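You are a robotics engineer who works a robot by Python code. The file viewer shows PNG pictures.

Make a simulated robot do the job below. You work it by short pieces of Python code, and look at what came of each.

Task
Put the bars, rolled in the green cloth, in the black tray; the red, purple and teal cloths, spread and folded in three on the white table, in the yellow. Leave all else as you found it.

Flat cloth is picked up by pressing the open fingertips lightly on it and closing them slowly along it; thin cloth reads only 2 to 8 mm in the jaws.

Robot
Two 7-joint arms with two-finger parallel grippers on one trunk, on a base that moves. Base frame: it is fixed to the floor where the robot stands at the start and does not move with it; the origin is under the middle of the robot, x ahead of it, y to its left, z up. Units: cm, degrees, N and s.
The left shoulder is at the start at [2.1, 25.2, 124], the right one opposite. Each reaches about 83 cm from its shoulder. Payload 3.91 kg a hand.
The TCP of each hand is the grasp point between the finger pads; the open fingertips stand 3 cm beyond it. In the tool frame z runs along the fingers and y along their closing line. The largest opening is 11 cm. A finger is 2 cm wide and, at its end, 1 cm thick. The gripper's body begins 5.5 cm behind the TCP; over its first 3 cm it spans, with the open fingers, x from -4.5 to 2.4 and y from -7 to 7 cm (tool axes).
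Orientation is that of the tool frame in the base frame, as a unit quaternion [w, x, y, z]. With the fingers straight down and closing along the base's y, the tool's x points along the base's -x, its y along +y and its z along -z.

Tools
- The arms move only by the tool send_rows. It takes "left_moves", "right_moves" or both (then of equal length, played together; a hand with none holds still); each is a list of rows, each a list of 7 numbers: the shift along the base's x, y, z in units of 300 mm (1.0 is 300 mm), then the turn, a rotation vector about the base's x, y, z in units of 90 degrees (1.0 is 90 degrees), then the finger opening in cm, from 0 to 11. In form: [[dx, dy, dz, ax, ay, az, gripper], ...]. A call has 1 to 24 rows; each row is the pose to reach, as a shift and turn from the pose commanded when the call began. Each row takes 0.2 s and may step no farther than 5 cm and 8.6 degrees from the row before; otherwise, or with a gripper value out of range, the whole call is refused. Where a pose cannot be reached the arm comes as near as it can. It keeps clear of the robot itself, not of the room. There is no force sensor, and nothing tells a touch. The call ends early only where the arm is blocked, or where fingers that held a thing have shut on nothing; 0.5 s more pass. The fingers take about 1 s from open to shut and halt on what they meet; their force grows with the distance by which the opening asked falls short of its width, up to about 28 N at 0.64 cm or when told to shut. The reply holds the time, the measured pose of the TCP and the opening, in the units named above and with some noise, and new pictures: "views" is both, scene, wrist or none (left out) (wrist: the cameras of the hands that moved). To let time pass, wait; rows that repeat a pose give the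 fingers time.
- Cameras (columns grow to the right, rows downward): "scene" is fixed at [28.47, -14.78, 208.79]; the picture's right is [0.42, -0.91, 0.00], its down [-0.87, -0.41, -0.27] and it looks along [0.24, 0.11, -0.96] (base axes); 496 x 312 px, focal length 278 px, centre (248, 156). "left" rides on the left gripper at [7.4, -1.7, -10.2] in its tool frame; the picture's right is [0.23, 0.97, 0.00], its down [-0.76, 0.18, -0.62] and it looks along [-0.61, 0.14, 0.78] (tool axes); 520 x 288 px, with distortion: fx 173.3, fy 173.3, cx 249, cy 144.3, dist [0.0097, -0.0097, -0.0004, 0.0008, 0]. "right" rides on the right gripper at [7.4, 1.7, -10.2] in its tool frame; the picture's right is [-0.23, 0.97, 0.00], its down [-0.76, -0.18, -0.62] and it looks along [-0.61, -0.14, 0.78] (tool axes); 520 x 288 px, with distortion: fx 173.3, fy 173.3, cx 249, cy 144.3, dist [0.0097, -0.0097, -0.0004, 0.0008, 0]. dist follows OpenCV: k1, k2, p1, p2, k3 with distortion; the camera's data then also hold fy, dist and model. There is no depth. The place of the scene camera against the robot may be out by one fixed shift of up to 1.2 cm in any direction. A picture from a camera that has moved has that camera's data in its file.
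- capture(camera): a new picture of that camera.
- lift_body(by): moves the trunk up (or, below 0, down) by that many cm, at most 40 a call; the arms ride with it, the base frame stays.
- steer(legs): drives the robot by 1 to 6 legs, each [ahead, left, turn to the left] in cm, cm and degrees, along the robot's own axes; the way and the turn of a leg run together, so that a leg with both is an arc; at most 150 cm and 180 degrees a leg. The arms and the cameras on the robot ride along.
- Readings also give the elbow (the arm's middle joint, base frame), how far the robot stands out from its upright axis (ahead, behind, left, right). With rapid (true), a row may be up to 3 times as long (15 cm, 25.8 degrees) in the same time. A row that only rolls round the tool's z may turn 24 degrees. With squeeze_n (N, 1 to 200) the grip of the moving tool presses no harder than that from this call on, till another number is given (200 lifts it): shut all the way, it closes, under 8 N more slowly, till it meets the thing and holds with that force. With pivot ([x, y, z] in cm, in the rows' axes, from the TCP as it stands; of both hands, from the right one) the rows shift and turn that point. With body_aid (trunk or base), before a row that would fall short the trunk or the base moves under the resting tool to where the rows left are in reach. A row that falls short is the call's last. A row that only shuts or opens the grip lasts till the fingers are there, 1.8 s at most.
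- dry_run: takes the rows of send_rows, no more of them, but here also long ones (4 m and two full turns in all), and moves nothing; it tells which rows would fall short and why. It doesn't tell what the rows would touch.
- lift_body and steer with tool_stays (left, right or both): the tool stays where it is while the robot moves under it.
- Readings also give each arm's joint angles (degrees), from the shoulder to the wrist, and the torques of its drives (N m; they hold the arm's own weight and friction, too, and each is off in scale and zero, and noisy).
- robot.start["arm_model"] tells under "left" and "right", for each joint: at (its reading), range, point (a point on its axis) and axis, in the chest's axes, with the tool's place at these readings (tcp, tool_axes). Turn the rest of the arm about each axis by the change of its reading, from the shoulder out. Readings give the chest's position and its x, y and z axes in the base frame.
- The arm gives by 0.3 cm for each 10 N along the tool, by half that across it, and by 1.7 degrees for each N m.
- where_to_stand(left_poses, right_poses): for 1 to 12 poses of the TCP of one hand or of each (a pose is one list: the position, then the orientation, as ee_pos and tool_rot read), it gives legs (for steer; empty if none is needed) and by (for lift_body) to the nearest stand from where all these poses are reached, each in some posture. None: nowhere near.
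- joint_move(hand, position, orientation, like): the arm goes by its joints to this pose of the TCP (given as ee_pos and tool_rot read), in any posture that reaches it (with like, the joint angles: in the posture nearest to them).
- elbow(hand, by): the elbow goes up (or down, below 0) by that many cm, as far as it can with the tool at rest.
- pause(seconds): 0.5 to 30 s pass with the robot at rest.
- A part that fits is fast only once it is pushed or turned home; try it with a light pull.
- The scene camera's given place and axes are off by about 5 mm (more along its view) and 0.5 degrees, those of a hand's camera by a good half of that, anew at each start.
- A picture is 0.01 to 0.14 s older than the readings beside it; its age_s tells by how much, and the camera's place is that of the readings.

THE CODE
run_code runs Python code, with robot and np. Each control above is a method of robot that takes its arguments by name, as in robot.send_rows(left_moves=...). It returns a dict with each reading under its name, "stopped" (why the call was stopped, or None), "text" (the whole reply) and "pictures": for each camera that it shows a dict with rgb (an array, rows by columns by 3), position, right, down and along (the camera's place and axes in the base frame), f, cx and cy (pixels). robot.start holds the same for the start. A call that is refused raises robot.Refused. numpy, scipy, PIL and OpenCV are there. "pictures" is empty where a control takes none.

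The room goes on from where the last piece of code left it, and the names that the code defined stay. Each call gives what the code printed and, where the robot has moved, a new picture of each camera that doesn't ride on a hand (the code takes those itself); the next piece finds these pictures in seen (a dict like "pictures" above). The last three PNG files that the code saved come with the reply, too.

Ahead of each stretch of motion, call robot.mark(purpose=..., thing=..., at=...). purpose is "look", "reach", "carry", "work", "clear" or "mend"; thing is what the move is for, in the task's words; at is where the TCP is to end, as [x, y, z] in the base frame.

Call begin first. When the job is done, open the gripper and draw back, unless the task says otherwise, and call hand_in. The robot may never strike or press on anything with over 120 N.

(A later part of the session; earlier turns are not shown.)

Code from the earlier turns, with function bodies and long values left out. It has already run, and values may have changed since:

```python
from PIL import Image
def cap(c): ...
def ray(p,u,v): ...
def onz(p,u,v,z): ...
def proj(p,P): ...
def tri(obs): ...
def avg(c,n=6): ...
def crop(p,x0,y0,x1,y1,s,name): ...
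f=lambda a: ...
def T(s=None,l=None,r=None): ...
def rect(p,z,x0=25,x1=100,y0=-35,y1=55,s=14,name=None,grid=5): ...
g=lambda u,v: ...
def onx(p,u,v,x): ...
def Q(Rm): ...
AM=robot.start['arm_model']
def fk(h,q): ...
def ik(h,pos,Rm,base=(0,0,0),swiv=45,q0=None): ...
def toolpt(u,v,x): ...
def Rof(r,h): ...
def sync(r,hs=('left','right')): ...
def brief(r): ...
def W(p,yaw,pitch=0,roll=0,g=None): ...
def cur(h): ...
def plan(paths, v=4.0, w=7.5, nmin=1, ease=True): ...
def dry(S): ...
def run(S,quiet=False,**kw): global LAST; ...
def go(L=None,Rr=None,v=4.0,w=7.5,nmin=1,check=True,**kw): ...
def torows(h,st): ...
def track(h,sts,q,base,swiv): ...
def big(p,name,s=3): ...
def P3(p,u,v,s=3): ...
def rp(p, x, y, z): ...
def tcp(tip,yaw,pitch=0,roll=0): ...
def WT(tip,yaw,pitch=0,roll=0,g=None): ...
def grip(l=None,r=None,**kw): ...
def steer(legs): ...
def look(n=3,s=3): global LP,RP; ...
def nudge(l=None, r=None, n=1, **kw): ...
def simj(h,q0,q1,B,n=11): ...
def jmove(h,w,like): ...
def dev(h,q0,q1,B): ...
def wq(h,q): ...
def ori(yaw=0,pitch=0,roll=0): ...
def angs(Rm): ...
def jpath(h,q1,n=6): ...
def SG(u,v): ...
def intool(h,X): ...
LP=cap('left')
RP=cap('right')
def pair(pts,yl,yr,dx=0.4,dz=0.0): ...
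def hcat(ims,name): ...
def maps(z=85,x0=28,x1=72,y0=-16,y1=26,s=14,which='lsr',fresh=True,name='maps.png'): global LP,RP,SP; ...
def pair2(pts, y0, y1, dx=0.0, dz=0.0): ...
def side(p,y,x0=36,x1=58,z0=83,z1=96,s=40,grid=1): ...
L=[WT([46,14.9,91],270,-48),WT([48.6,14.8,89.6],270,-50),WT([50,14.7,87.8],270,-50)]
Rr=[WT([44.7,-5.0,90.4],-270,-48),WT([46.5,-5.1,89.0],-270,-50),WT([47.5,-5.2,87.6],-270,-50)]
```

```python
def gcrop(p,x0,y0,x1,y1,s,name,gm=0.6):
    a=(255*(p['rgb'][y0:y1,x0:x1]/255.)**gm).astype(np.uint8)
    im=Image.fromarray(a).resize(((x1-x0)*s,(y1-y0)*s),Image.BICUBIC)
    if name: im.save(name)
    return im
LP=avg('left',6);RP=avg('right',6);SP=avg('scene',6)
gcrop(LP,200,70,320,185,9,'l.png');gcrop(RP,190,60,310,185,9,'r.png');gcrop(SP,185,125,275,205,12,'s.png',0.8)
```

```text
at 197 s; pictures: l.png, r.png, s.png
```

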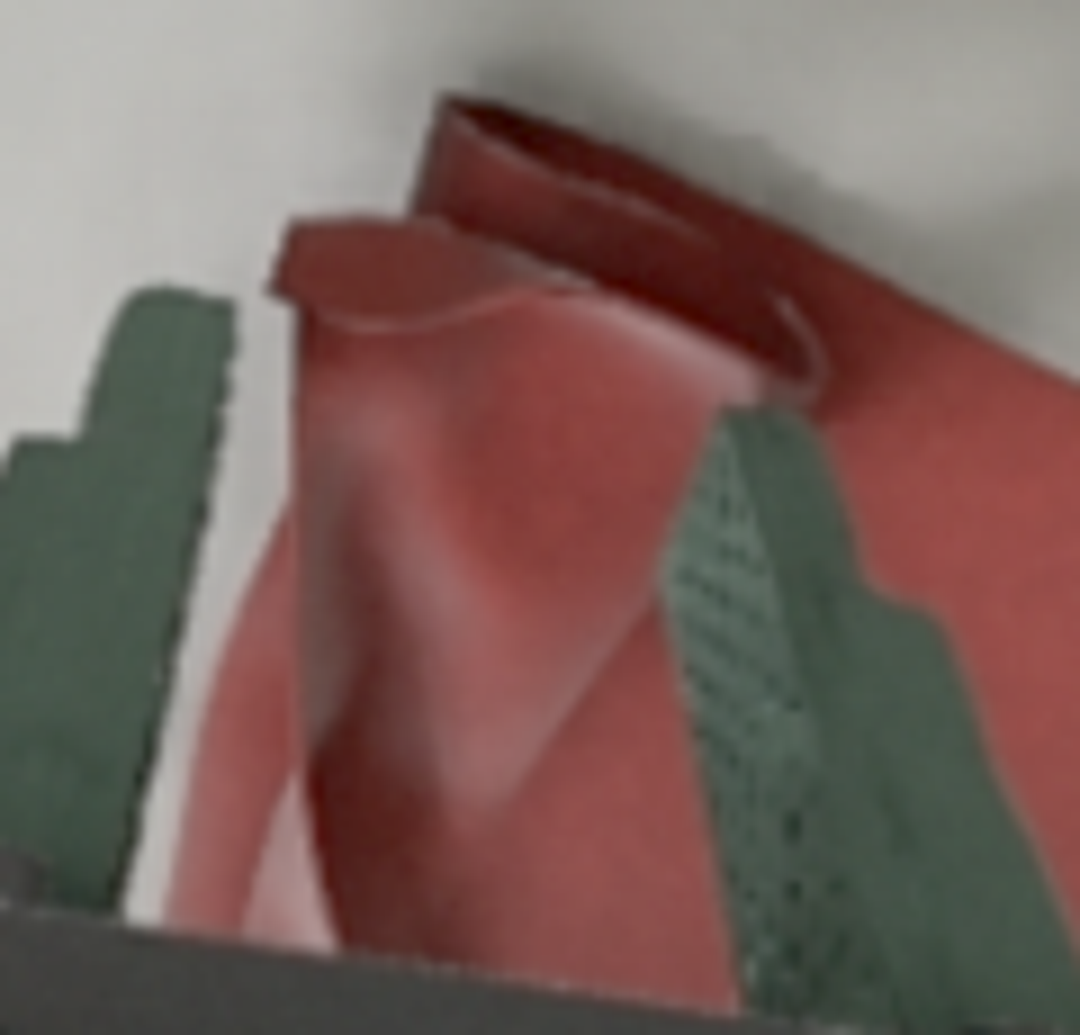

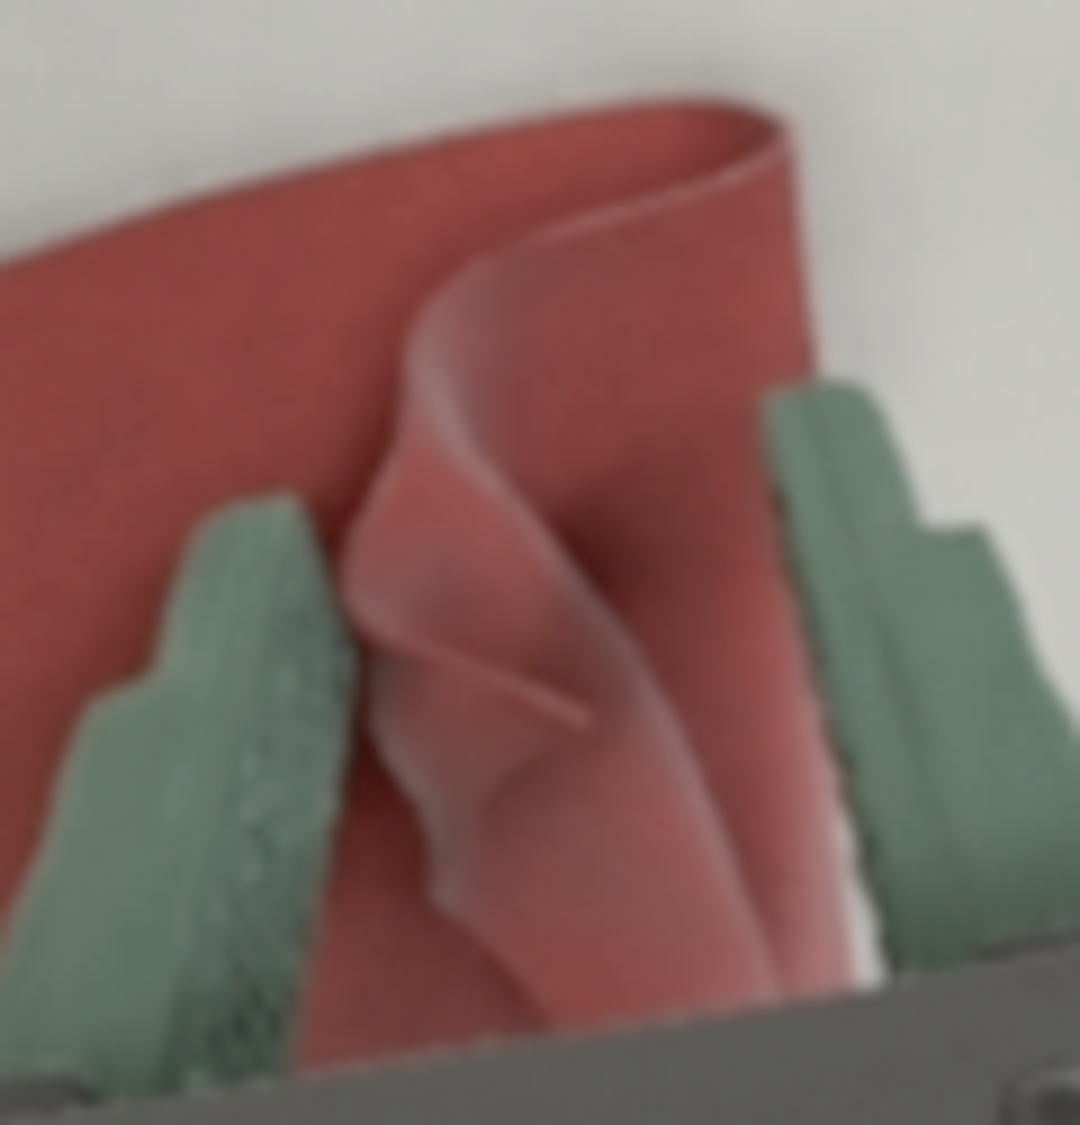

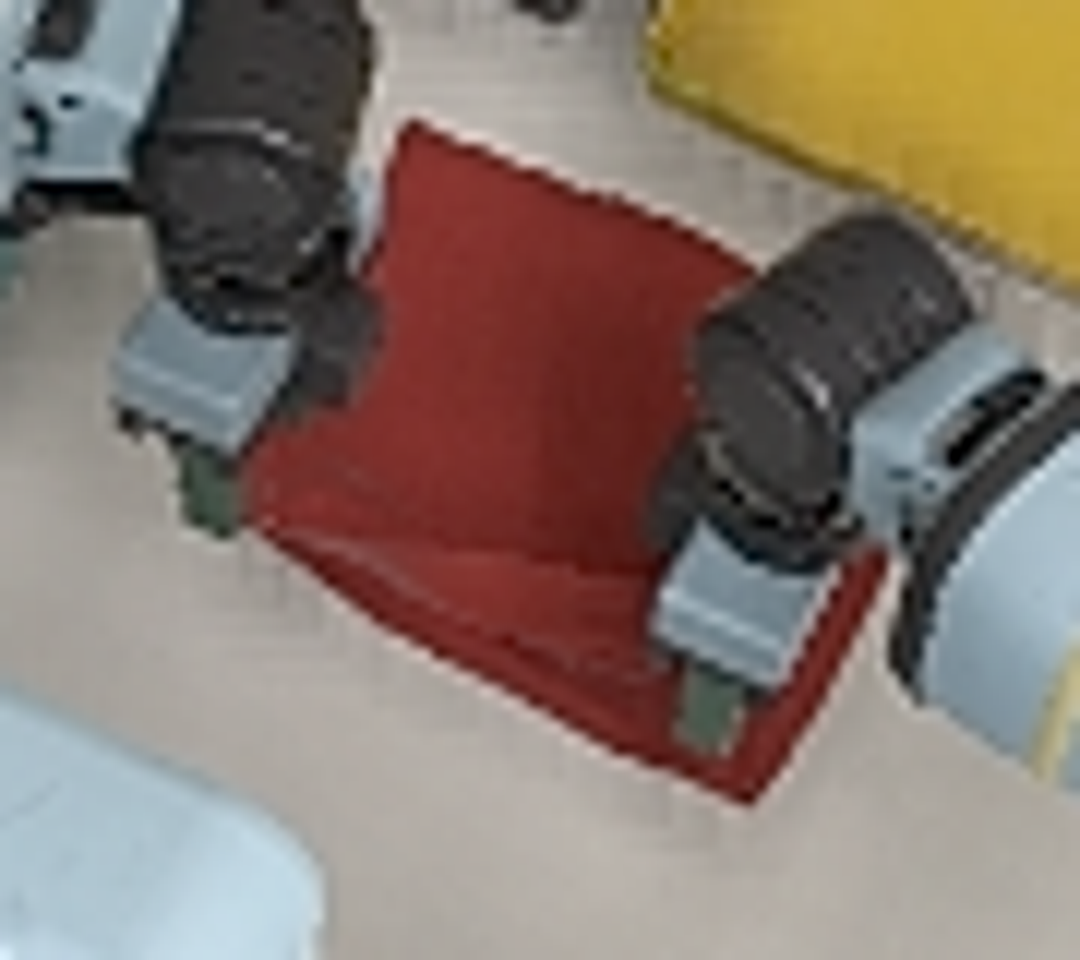

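```python
robot.mark(purpose="mend",thing="red cloth",at=[52,14.9,90])
def NF(p,yaw,pitch,g,sg=-1):
    # pose such that the inner tip edge of the near (sg=-1) or far (sg=+1) finger is at p
    a=np.radians(pitch);u=np.array([np.cos(a),0,np.sin(a)])
    return WT(np.array(p,float)-sg*g/2*u,yaw,pitch,0,g)
L=[NF([44.2,14.9,87.6],270,0,6.5),NF([44.6,14.9,86.6],270,14,7),NF([49.5,14.9,86.7],270,14,7)]
Rr=[NF([45.4,-4.6,87.6],-270,0,6.5),NF([46.2,-4.4,86.8],-270,14,7),NF([49.0,-4.4,86.6],-270,14,7)]
r=go(L=L,Rr=Rr,v=1.2,w=7)
look(3)
hcat([side(LP,16.7,38,60),side(RP,-7.4,38,60)],'side.png')
```

```text
dry 12 rows: every row is in reach
t 200.1 stopped None
left [52.22, 14.85, 90.41] err [ 0.05 -0.05 -0.05] [0.1 0.1 0. ] gap 7.07 q [86.2, 24.6, -100.0, 112.1, 55.9, -80.9, 2.4] tau [16.15, -0.81, 7.31, 1.66, -0.26, -0.07, -0.03] elb [44.91, 44.99, 114.91]
right [51.77, -4.33, 90.36] err [0.1  0.07 0.  ] [-0.2  0.2  0.1] gap 7.07 q [86.3, 36.3, -100.9, 119.0, 54.5, -78.6, -1.0] tau [18.36, 0.82, 8.32, 2.38, -0.3, 0.01, 0.11] elb [42.49, -33.99, 115.79]
at 200 s; pictures: scene, left.png, right.png, side.png
```

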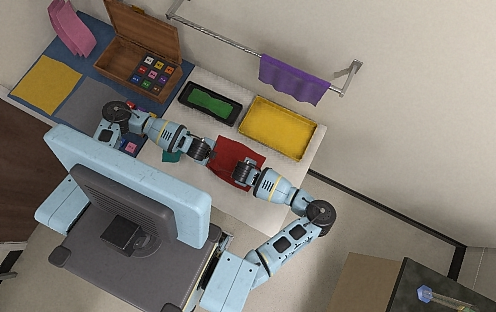

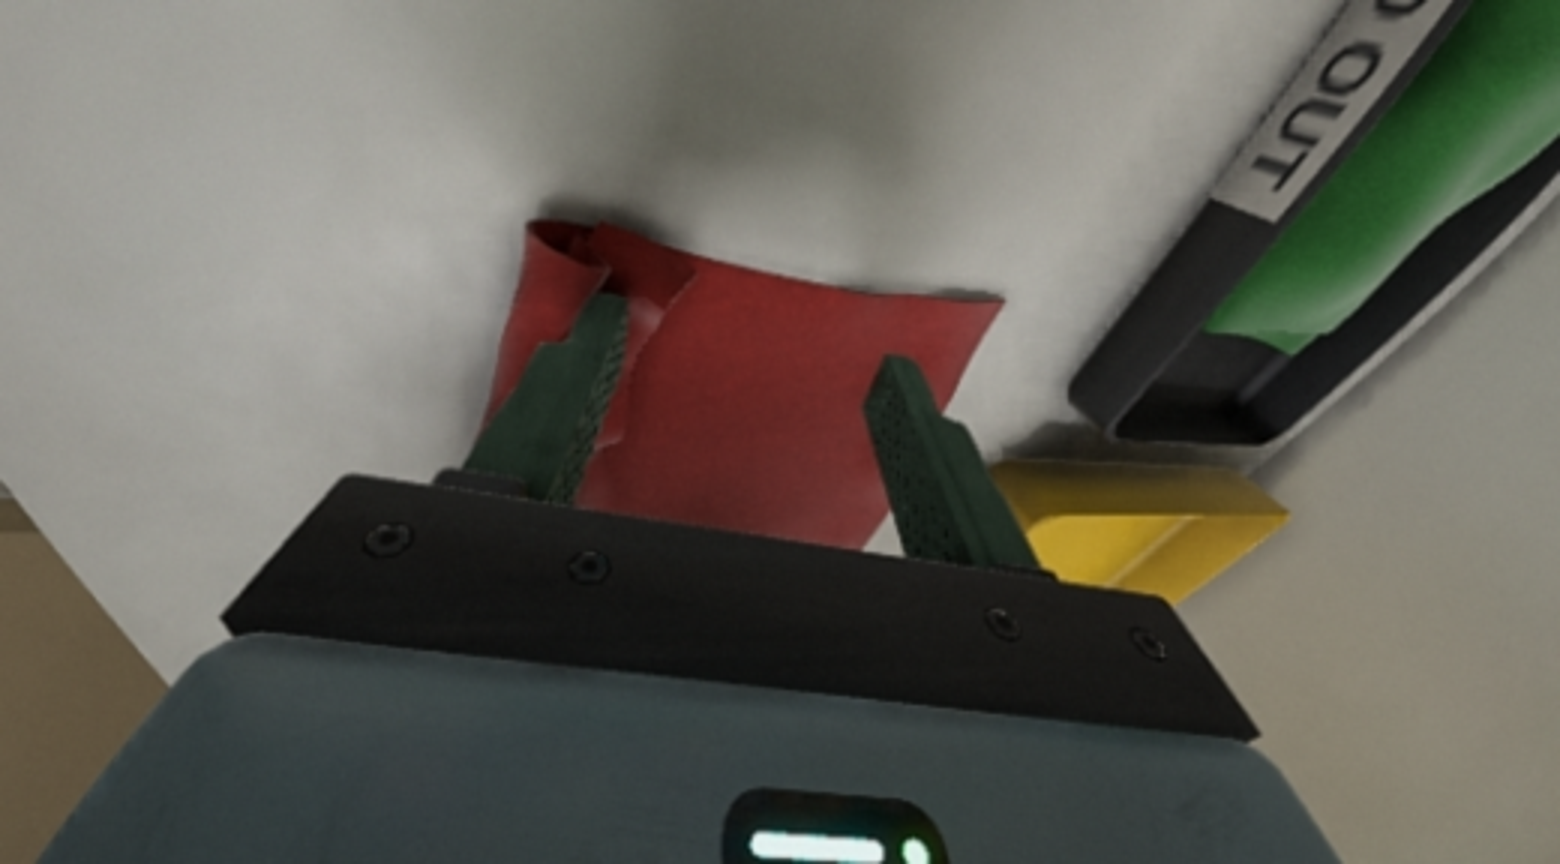

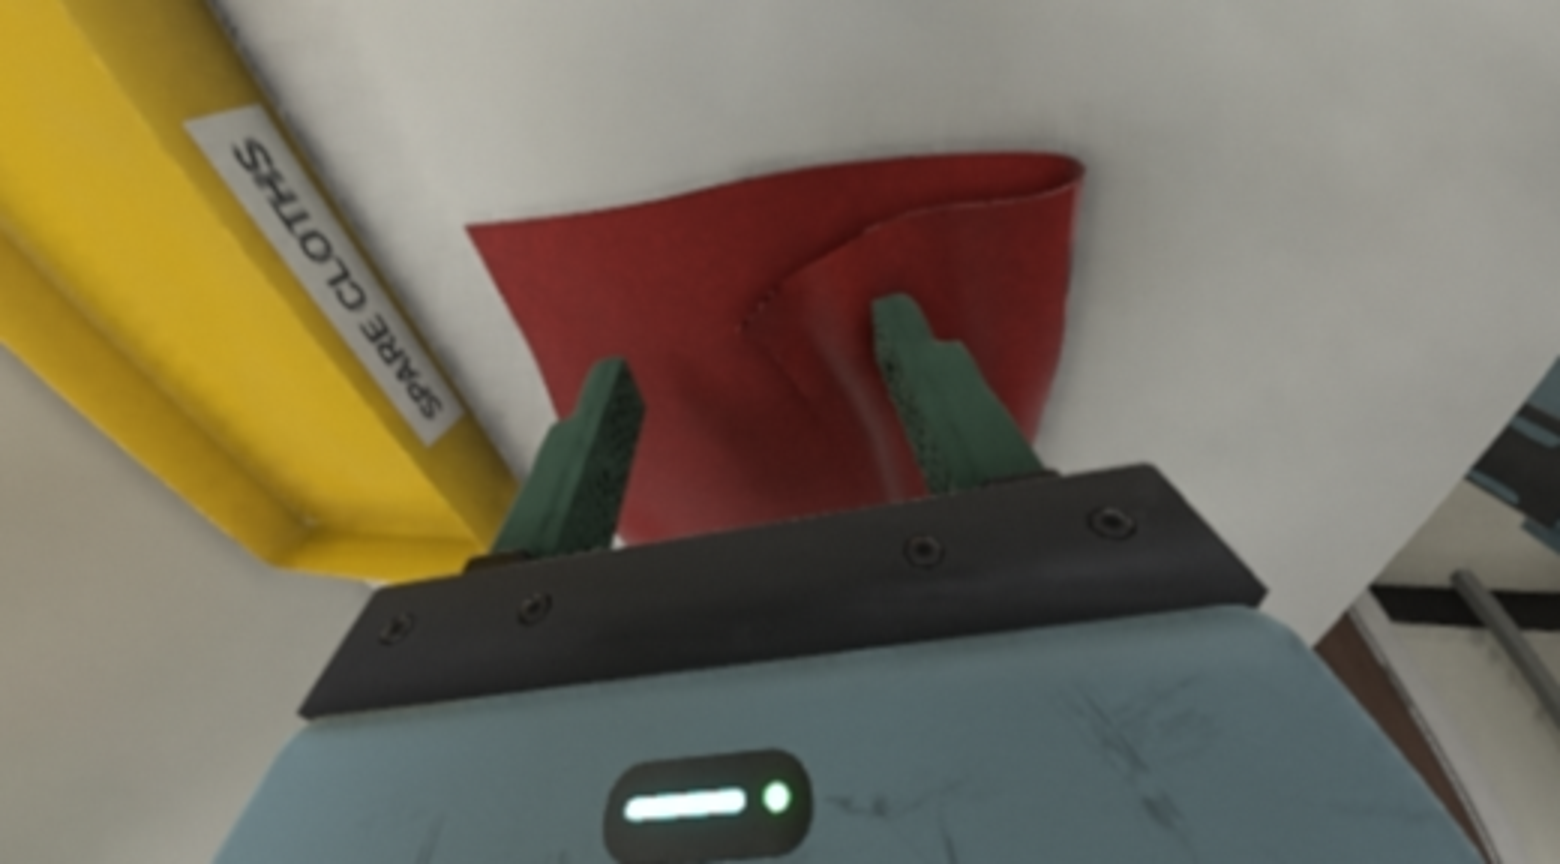

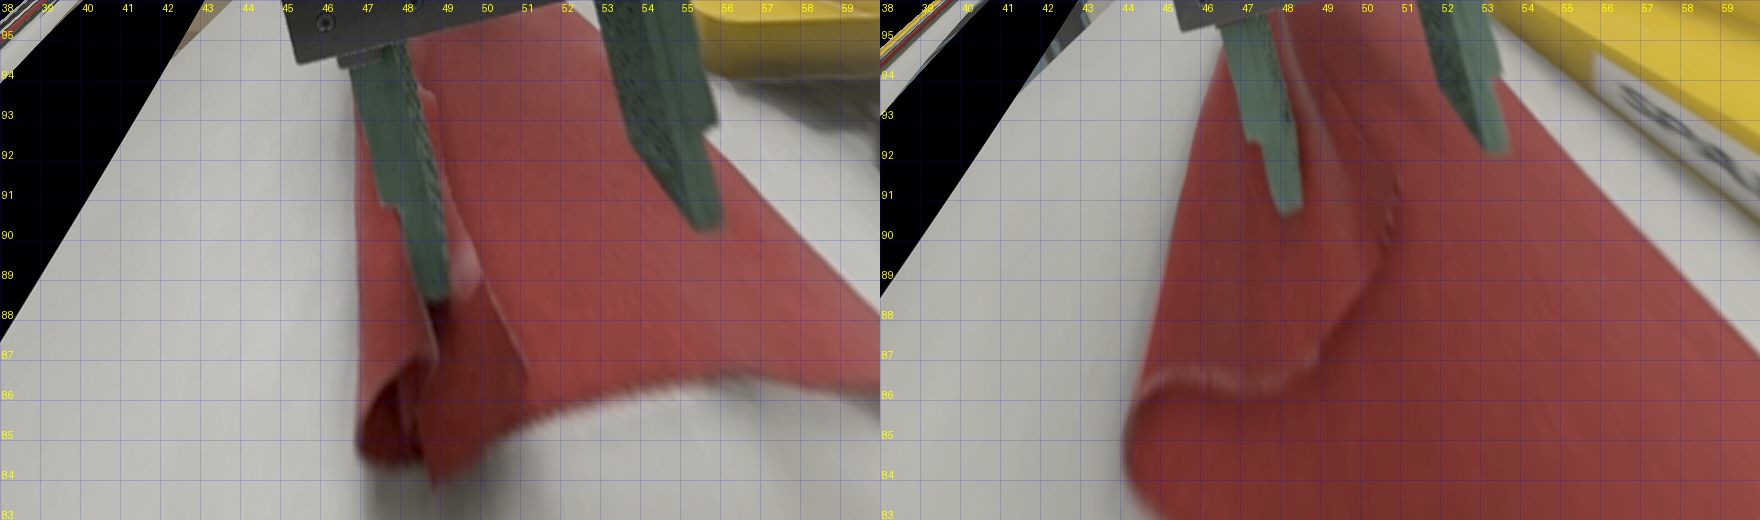

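```python
LP=avg('left',6);RP=avg('right',6);SP=avg('scene',6)
gcrop(LP,150,60,260,175,9,'l.png');gcrop(SP,185,125,275,205,12,'s.png',0.8)
maps(85.5,36,68,-14,22,s=17,fresh=False)
```

```text
at 200 s; pictures: l.png, s.png, maps.png
```

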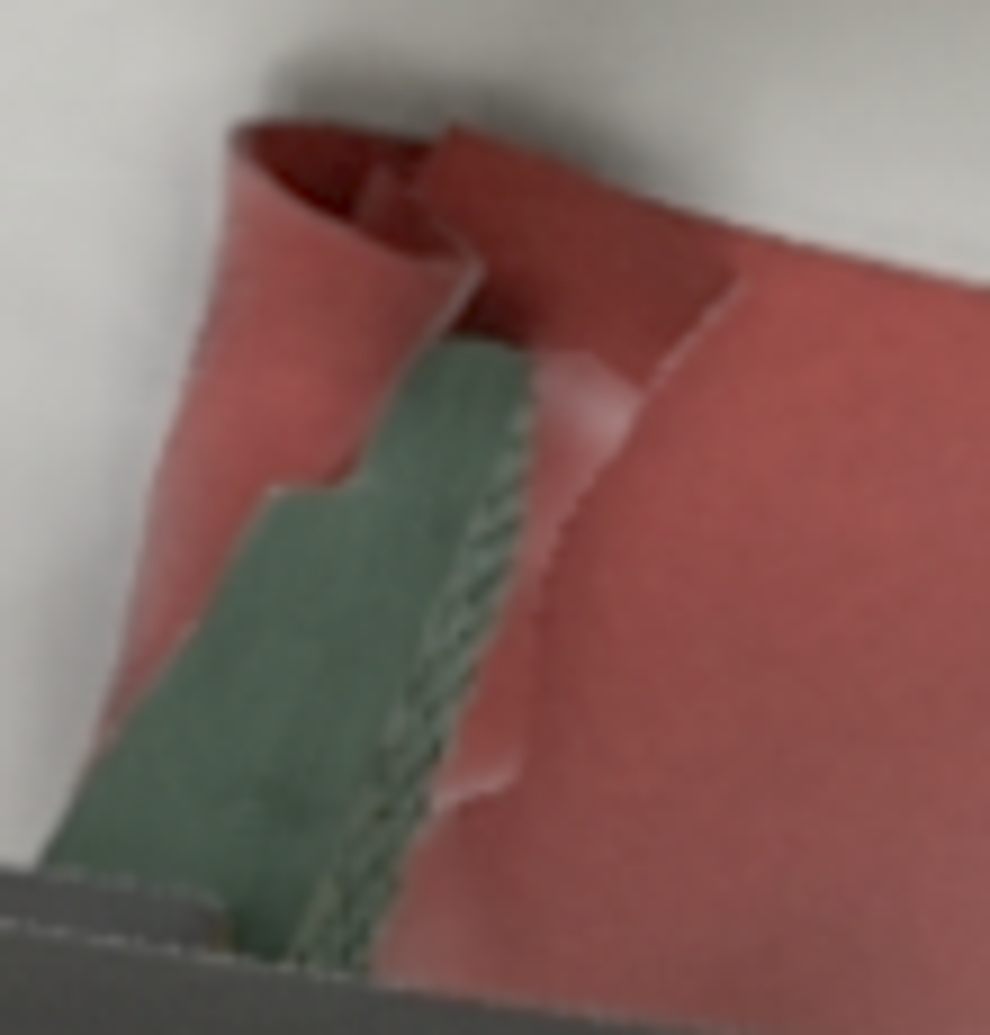

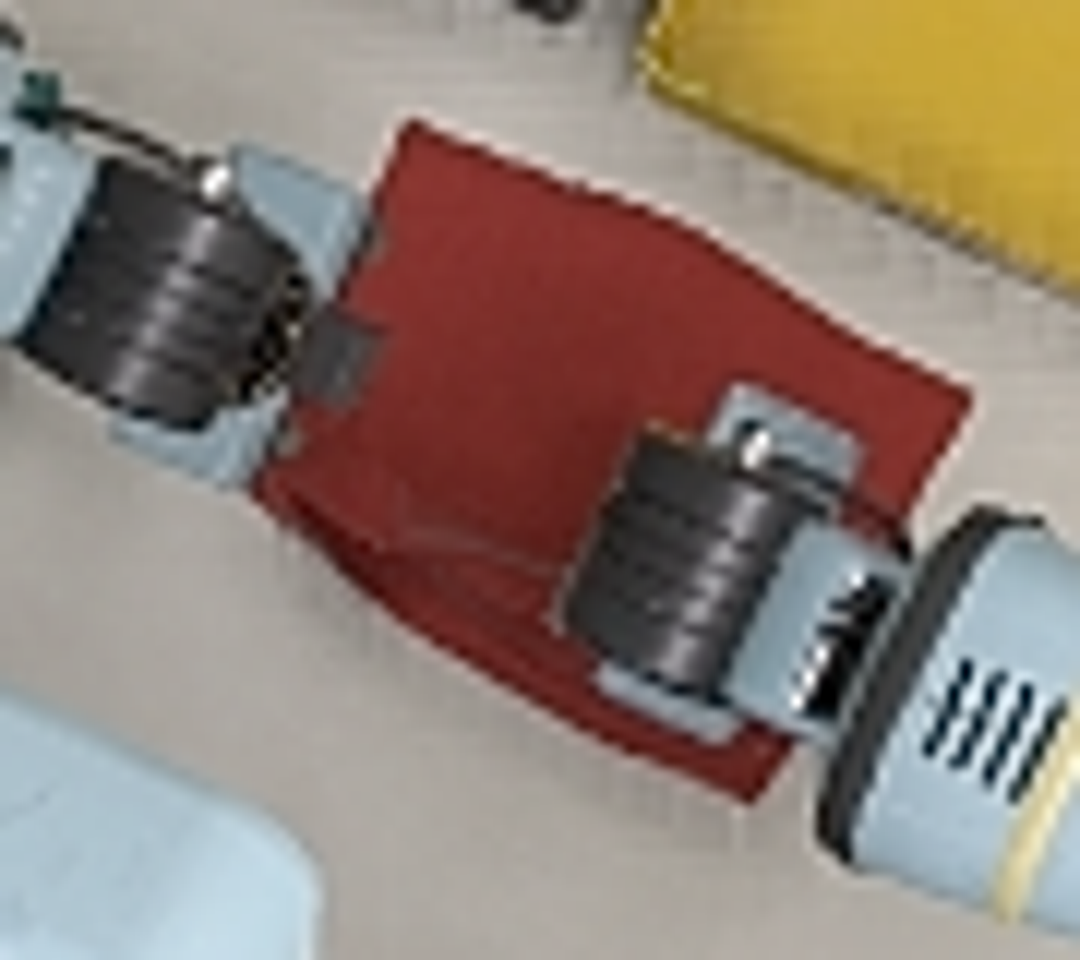

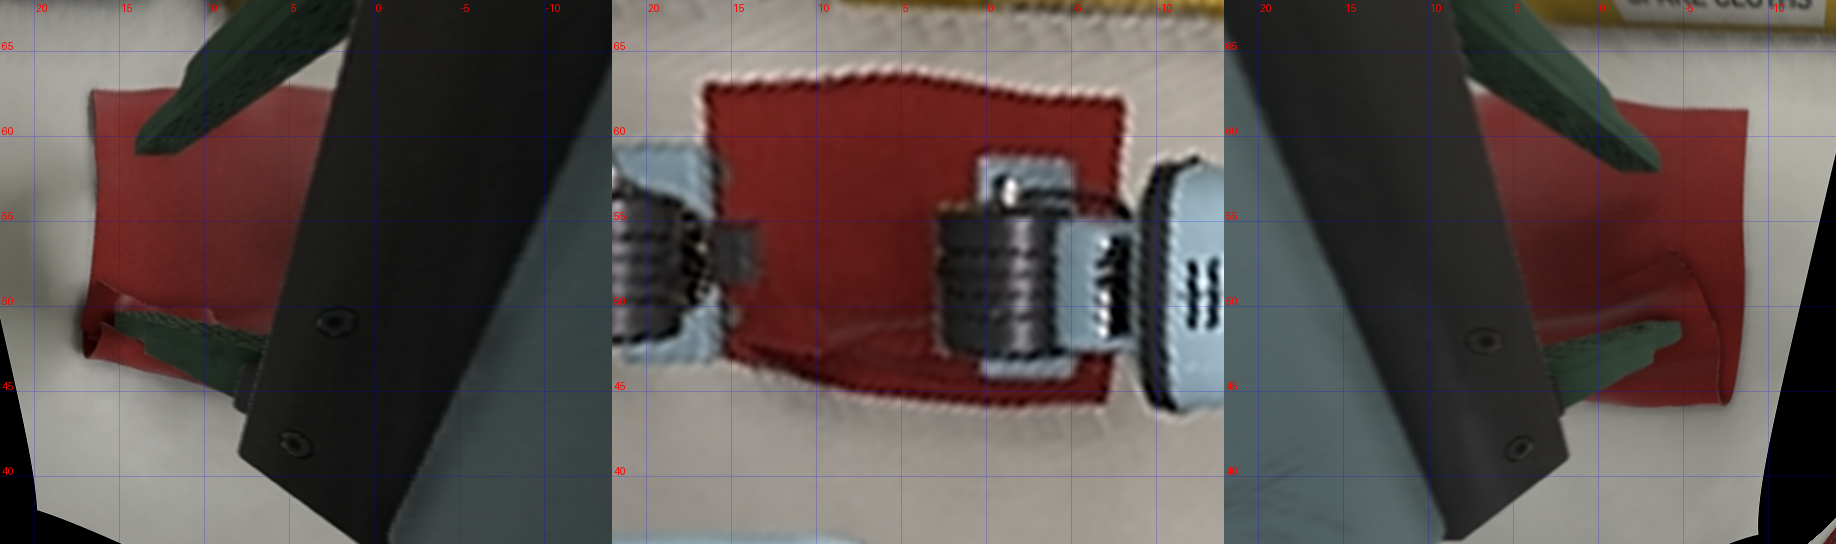

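```python
L=[NF([50.2,15.0,86.2],270,10,7),NF([53.2,15.0,86.0],270,10,7)]
Rr=[NF([50.2,-4.4,86.1],-270,10,7),NF([53.2,-4.4,85.9],-270,10,7)]
r=go(L=L,Rr=Rr,v=0.8,w=7,check=False)
look(3)
gcrop(LP,130,50,260,175,8,'l.png')
```

```text
t 201.6 stopped None
left [56.18, 15.01, 89.53] err [ 0.05  0.01 -0.03] [-0.1 -0.1 -0. ] gap 7.07 q [87.0, 23.2, -99.1, 101.6, 62.6, -76.9, -6.8] tau [18.04, -0.1, 7.83, 1.61, -0.19, -0.09, 0.0] elb [45.3, 44.2, 115.3]
right [56.22, -4.39, 89.47] err [0.09 0.01 0.01] [-0.  -0.2  0.1] gap 7.07 q [86.6, 33.9, -98.9, 107.4, 61.7, -75.4, -10.9] tau [20.26, 1.43, 8.72, 2.28, -0.33, 0.07, 0.08] elb [43.3, -32.7, 115.72]
at 202 s; pictures: scene, left.png, right.png, l.png
```

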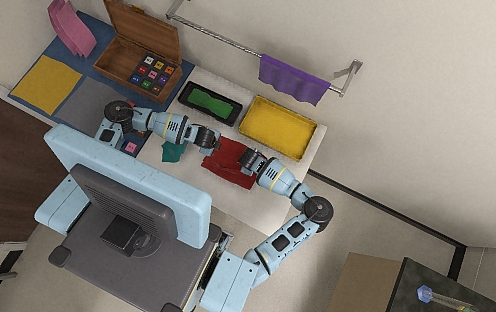

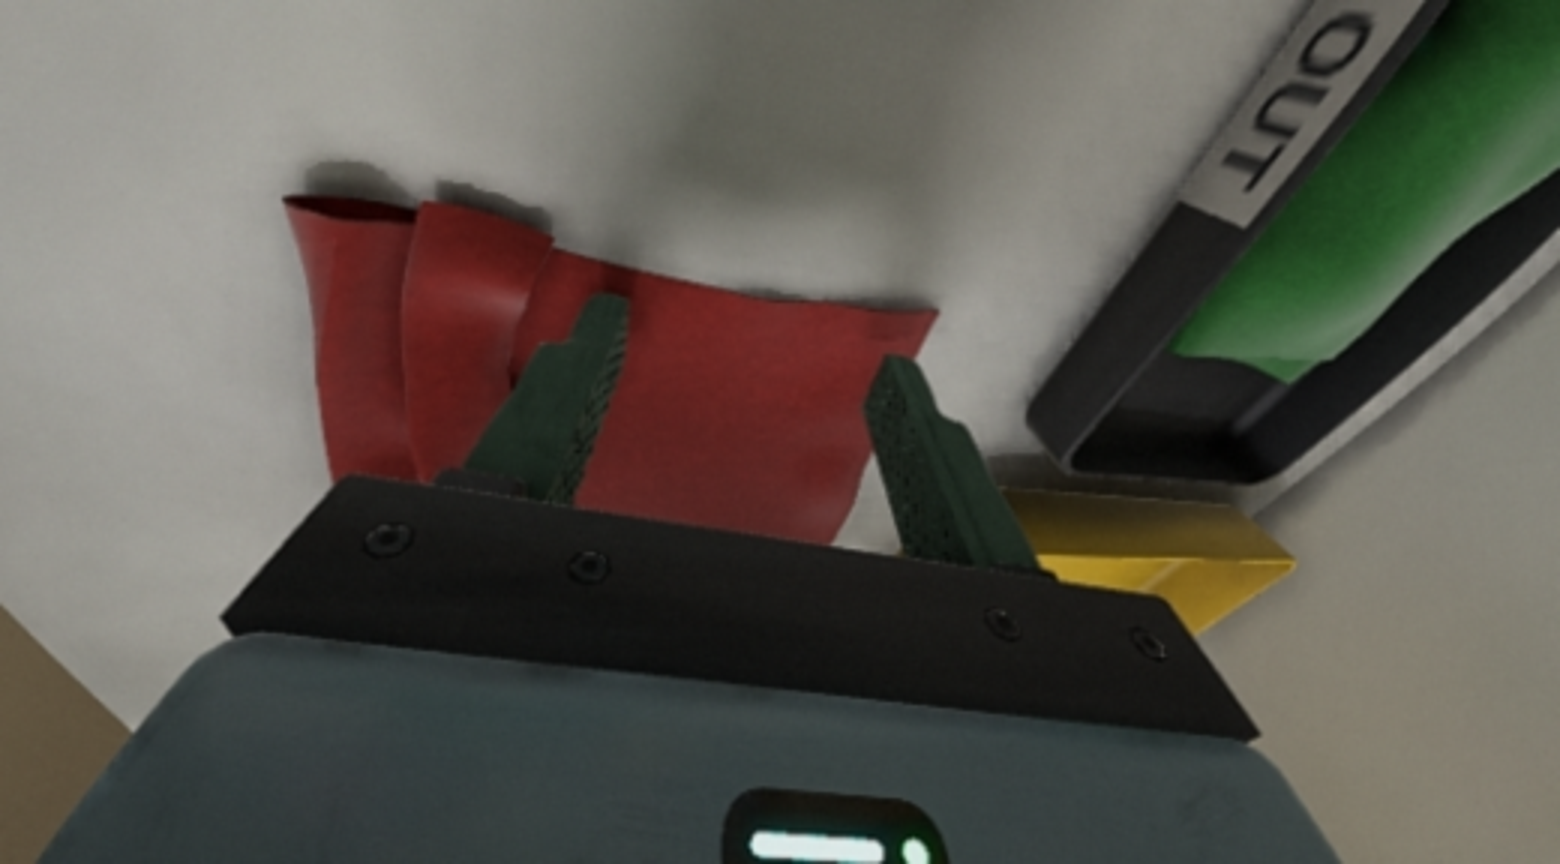

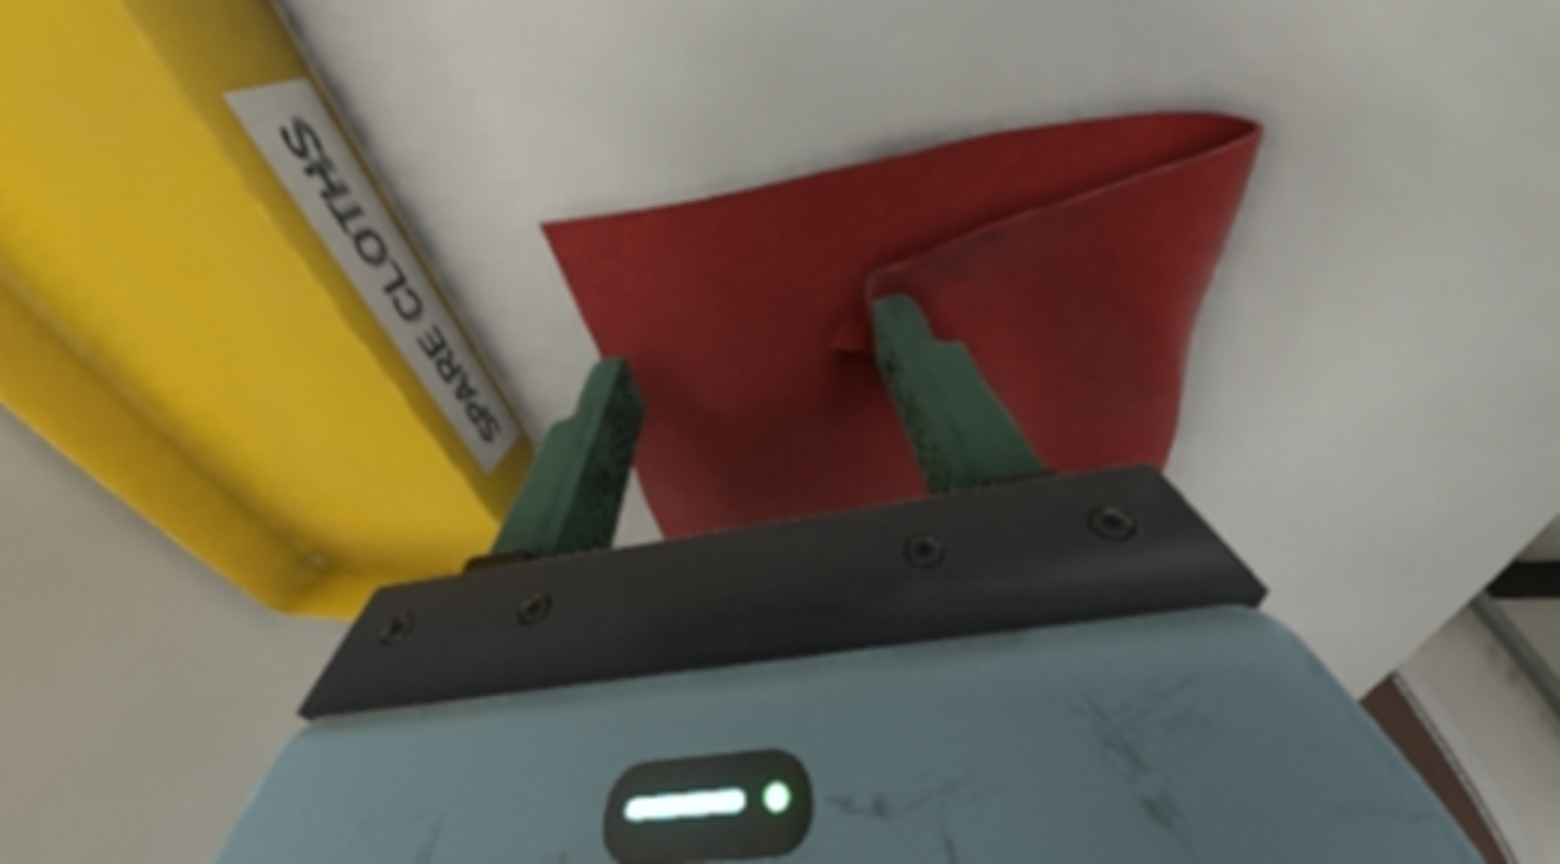

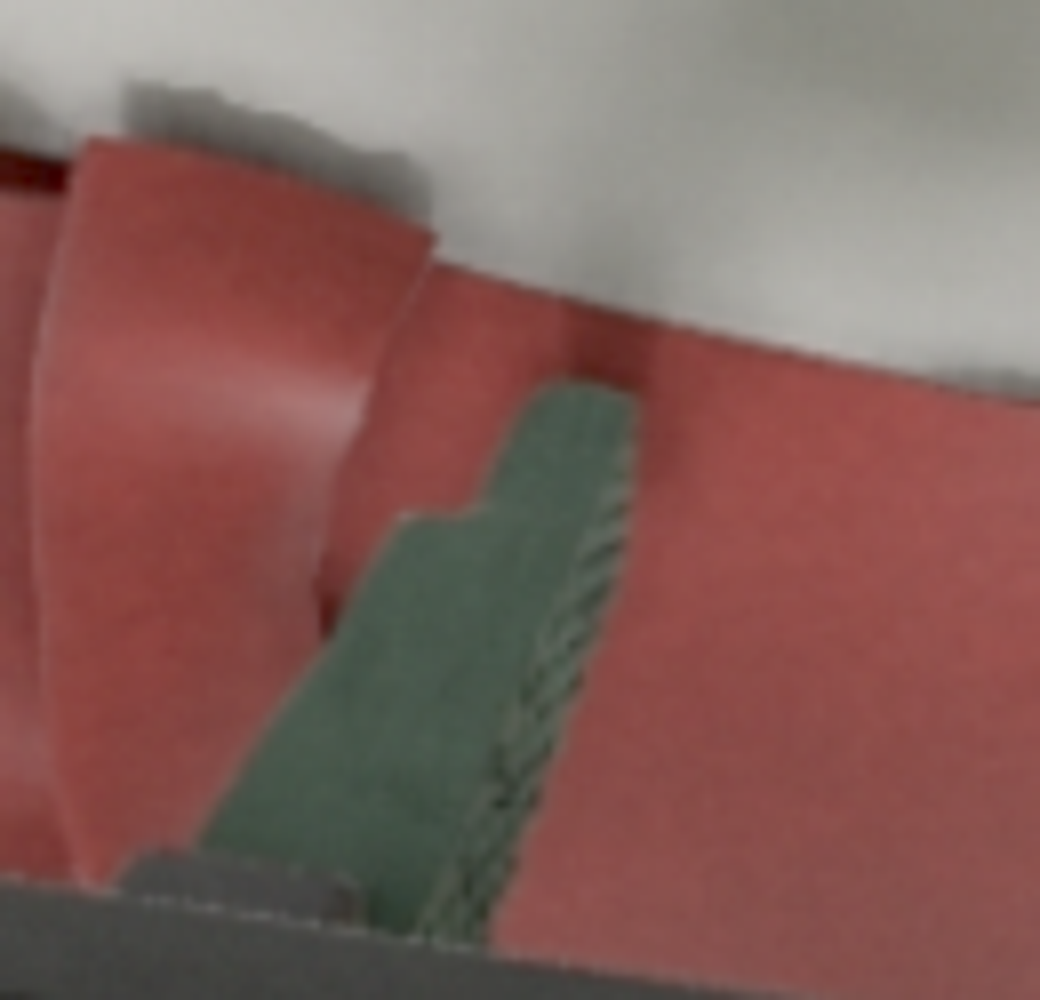

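```python
LP=avg('left',6);RP=avg('right',6);SP=avg('scene',6)
maps(85.5,38,68,-14,22,s=17,fresh=False)
gcrop(SP,185,125,275,205,12,'s.png',0.8)
hcat([side(LP,16.9,40,62),side(RP,-7.4,38,60)],'side.png')
```

```text
at 202 s; pictures: maps.png, s.png, side.png
```

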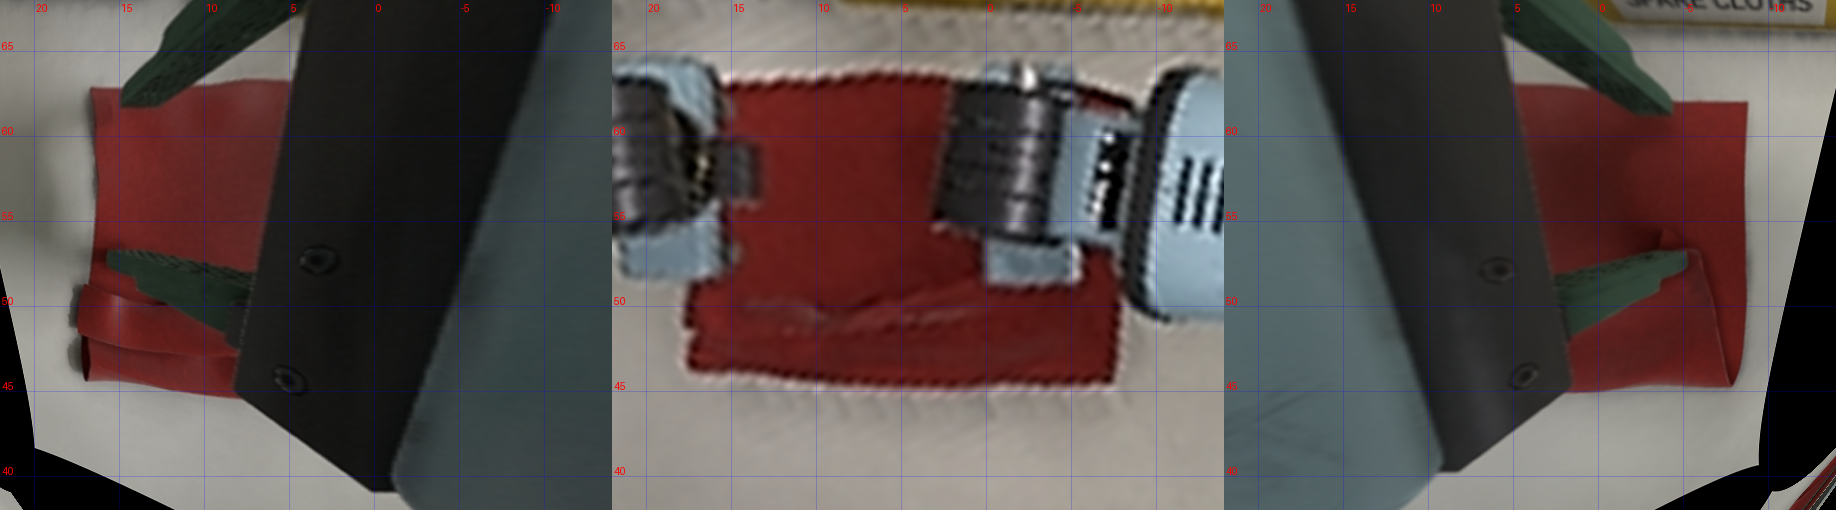

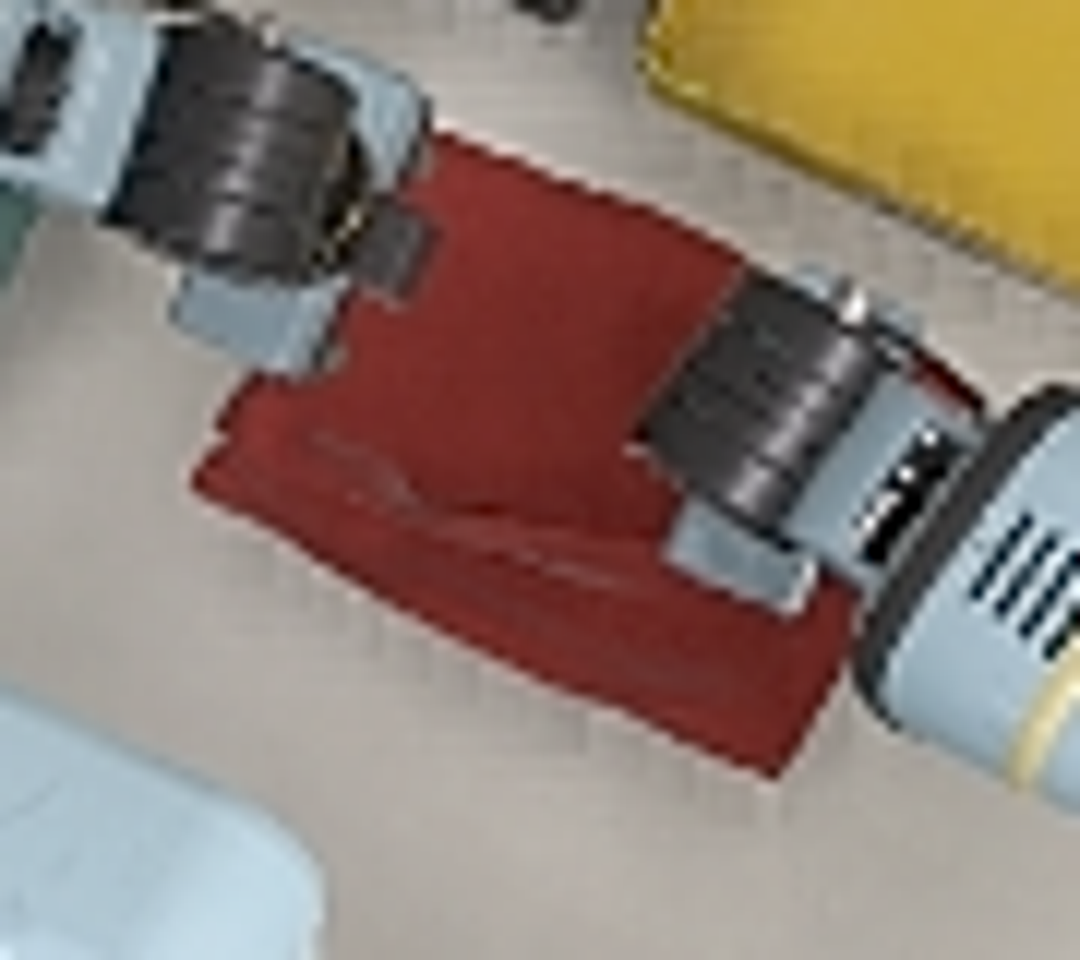

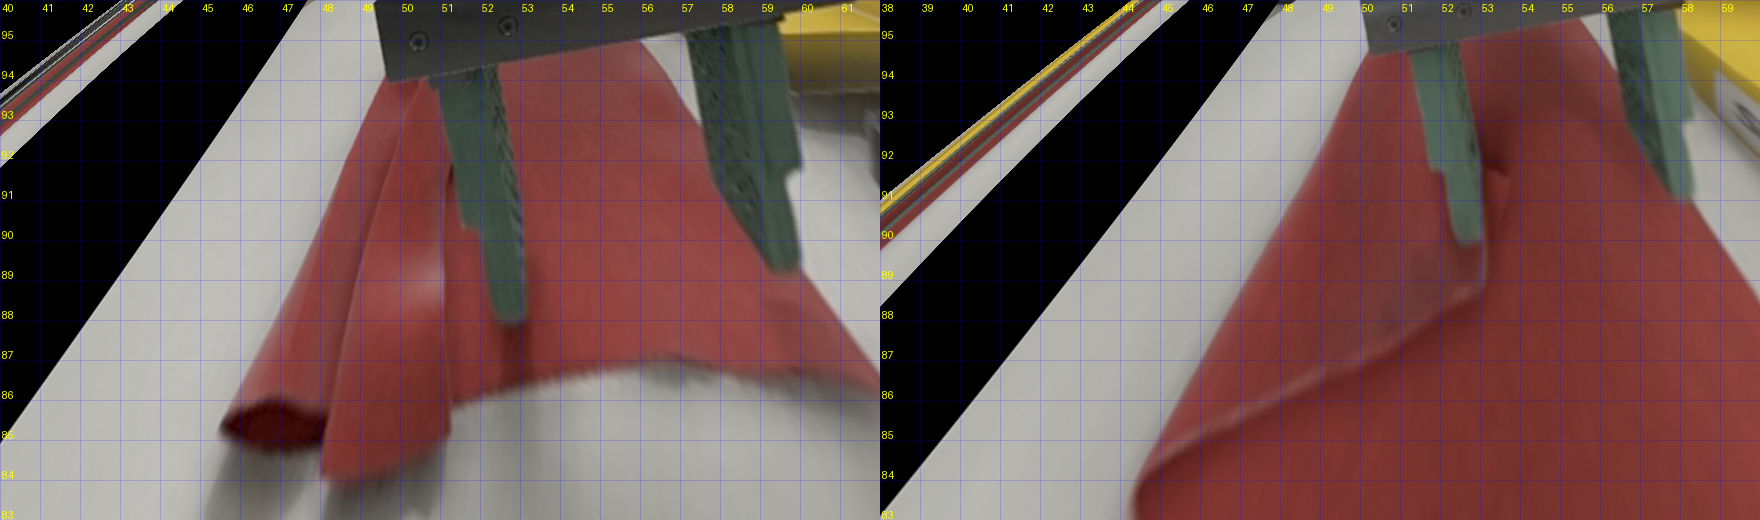

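```python
robot.mark(purpose="mend",thing="red cloth",at=[54,14.6,87.9])
L=[NF([53.4,14.8,86.0],270,5,6),NF([53.2,14.6,85.5],270,0,5),NF([51.6,14.6,85.4],270,0,5),NF([51.5,14.6,84.9],270,0,5)]
Rr=[NF([52.9,-4.6,87.4],-270,5,6),NF([51.6,-7.4,87.2],-270,0,5),NF([50.8,-7.5,85.6],-270,0,5),NF([50.7,-7.5,84.75],-270,0,5)]
r=go(L=L,Rr=Rr,v=[1.2,1.2,1,0.5],w=7,check=False)
look(3)
```

```text
t 203.4 stopped None
left [54.07, 14.58, 88.1] err [ 0.07 -0.02  0.2 ] [ 0.2 -0.1 -0.2] gap 4.97 q [84.6, 21.5, -97.6, 97.1, 71.6, -78.7, -11.8] tau [14.69, -1.22, 6.15, 1.07, 0.11, -0.01, -0.02] elb [45.21, 43.2, 114.1]
right [53.26, -7.47, 87.93] err [0.06 0.03 0.18] [ 0.2 -0.1  0.1] gap 4.93 q [85.1, 38.2, -99.2, 107.1, 70.9, -75.3, -17.4] tau [17.29, 1.07, 7.72, 1.38, 0.0, 0.18, 0.08] elb [41.79, -34.9, 115.49]
at 203 s; pictures: scene, left.png, right.png
```

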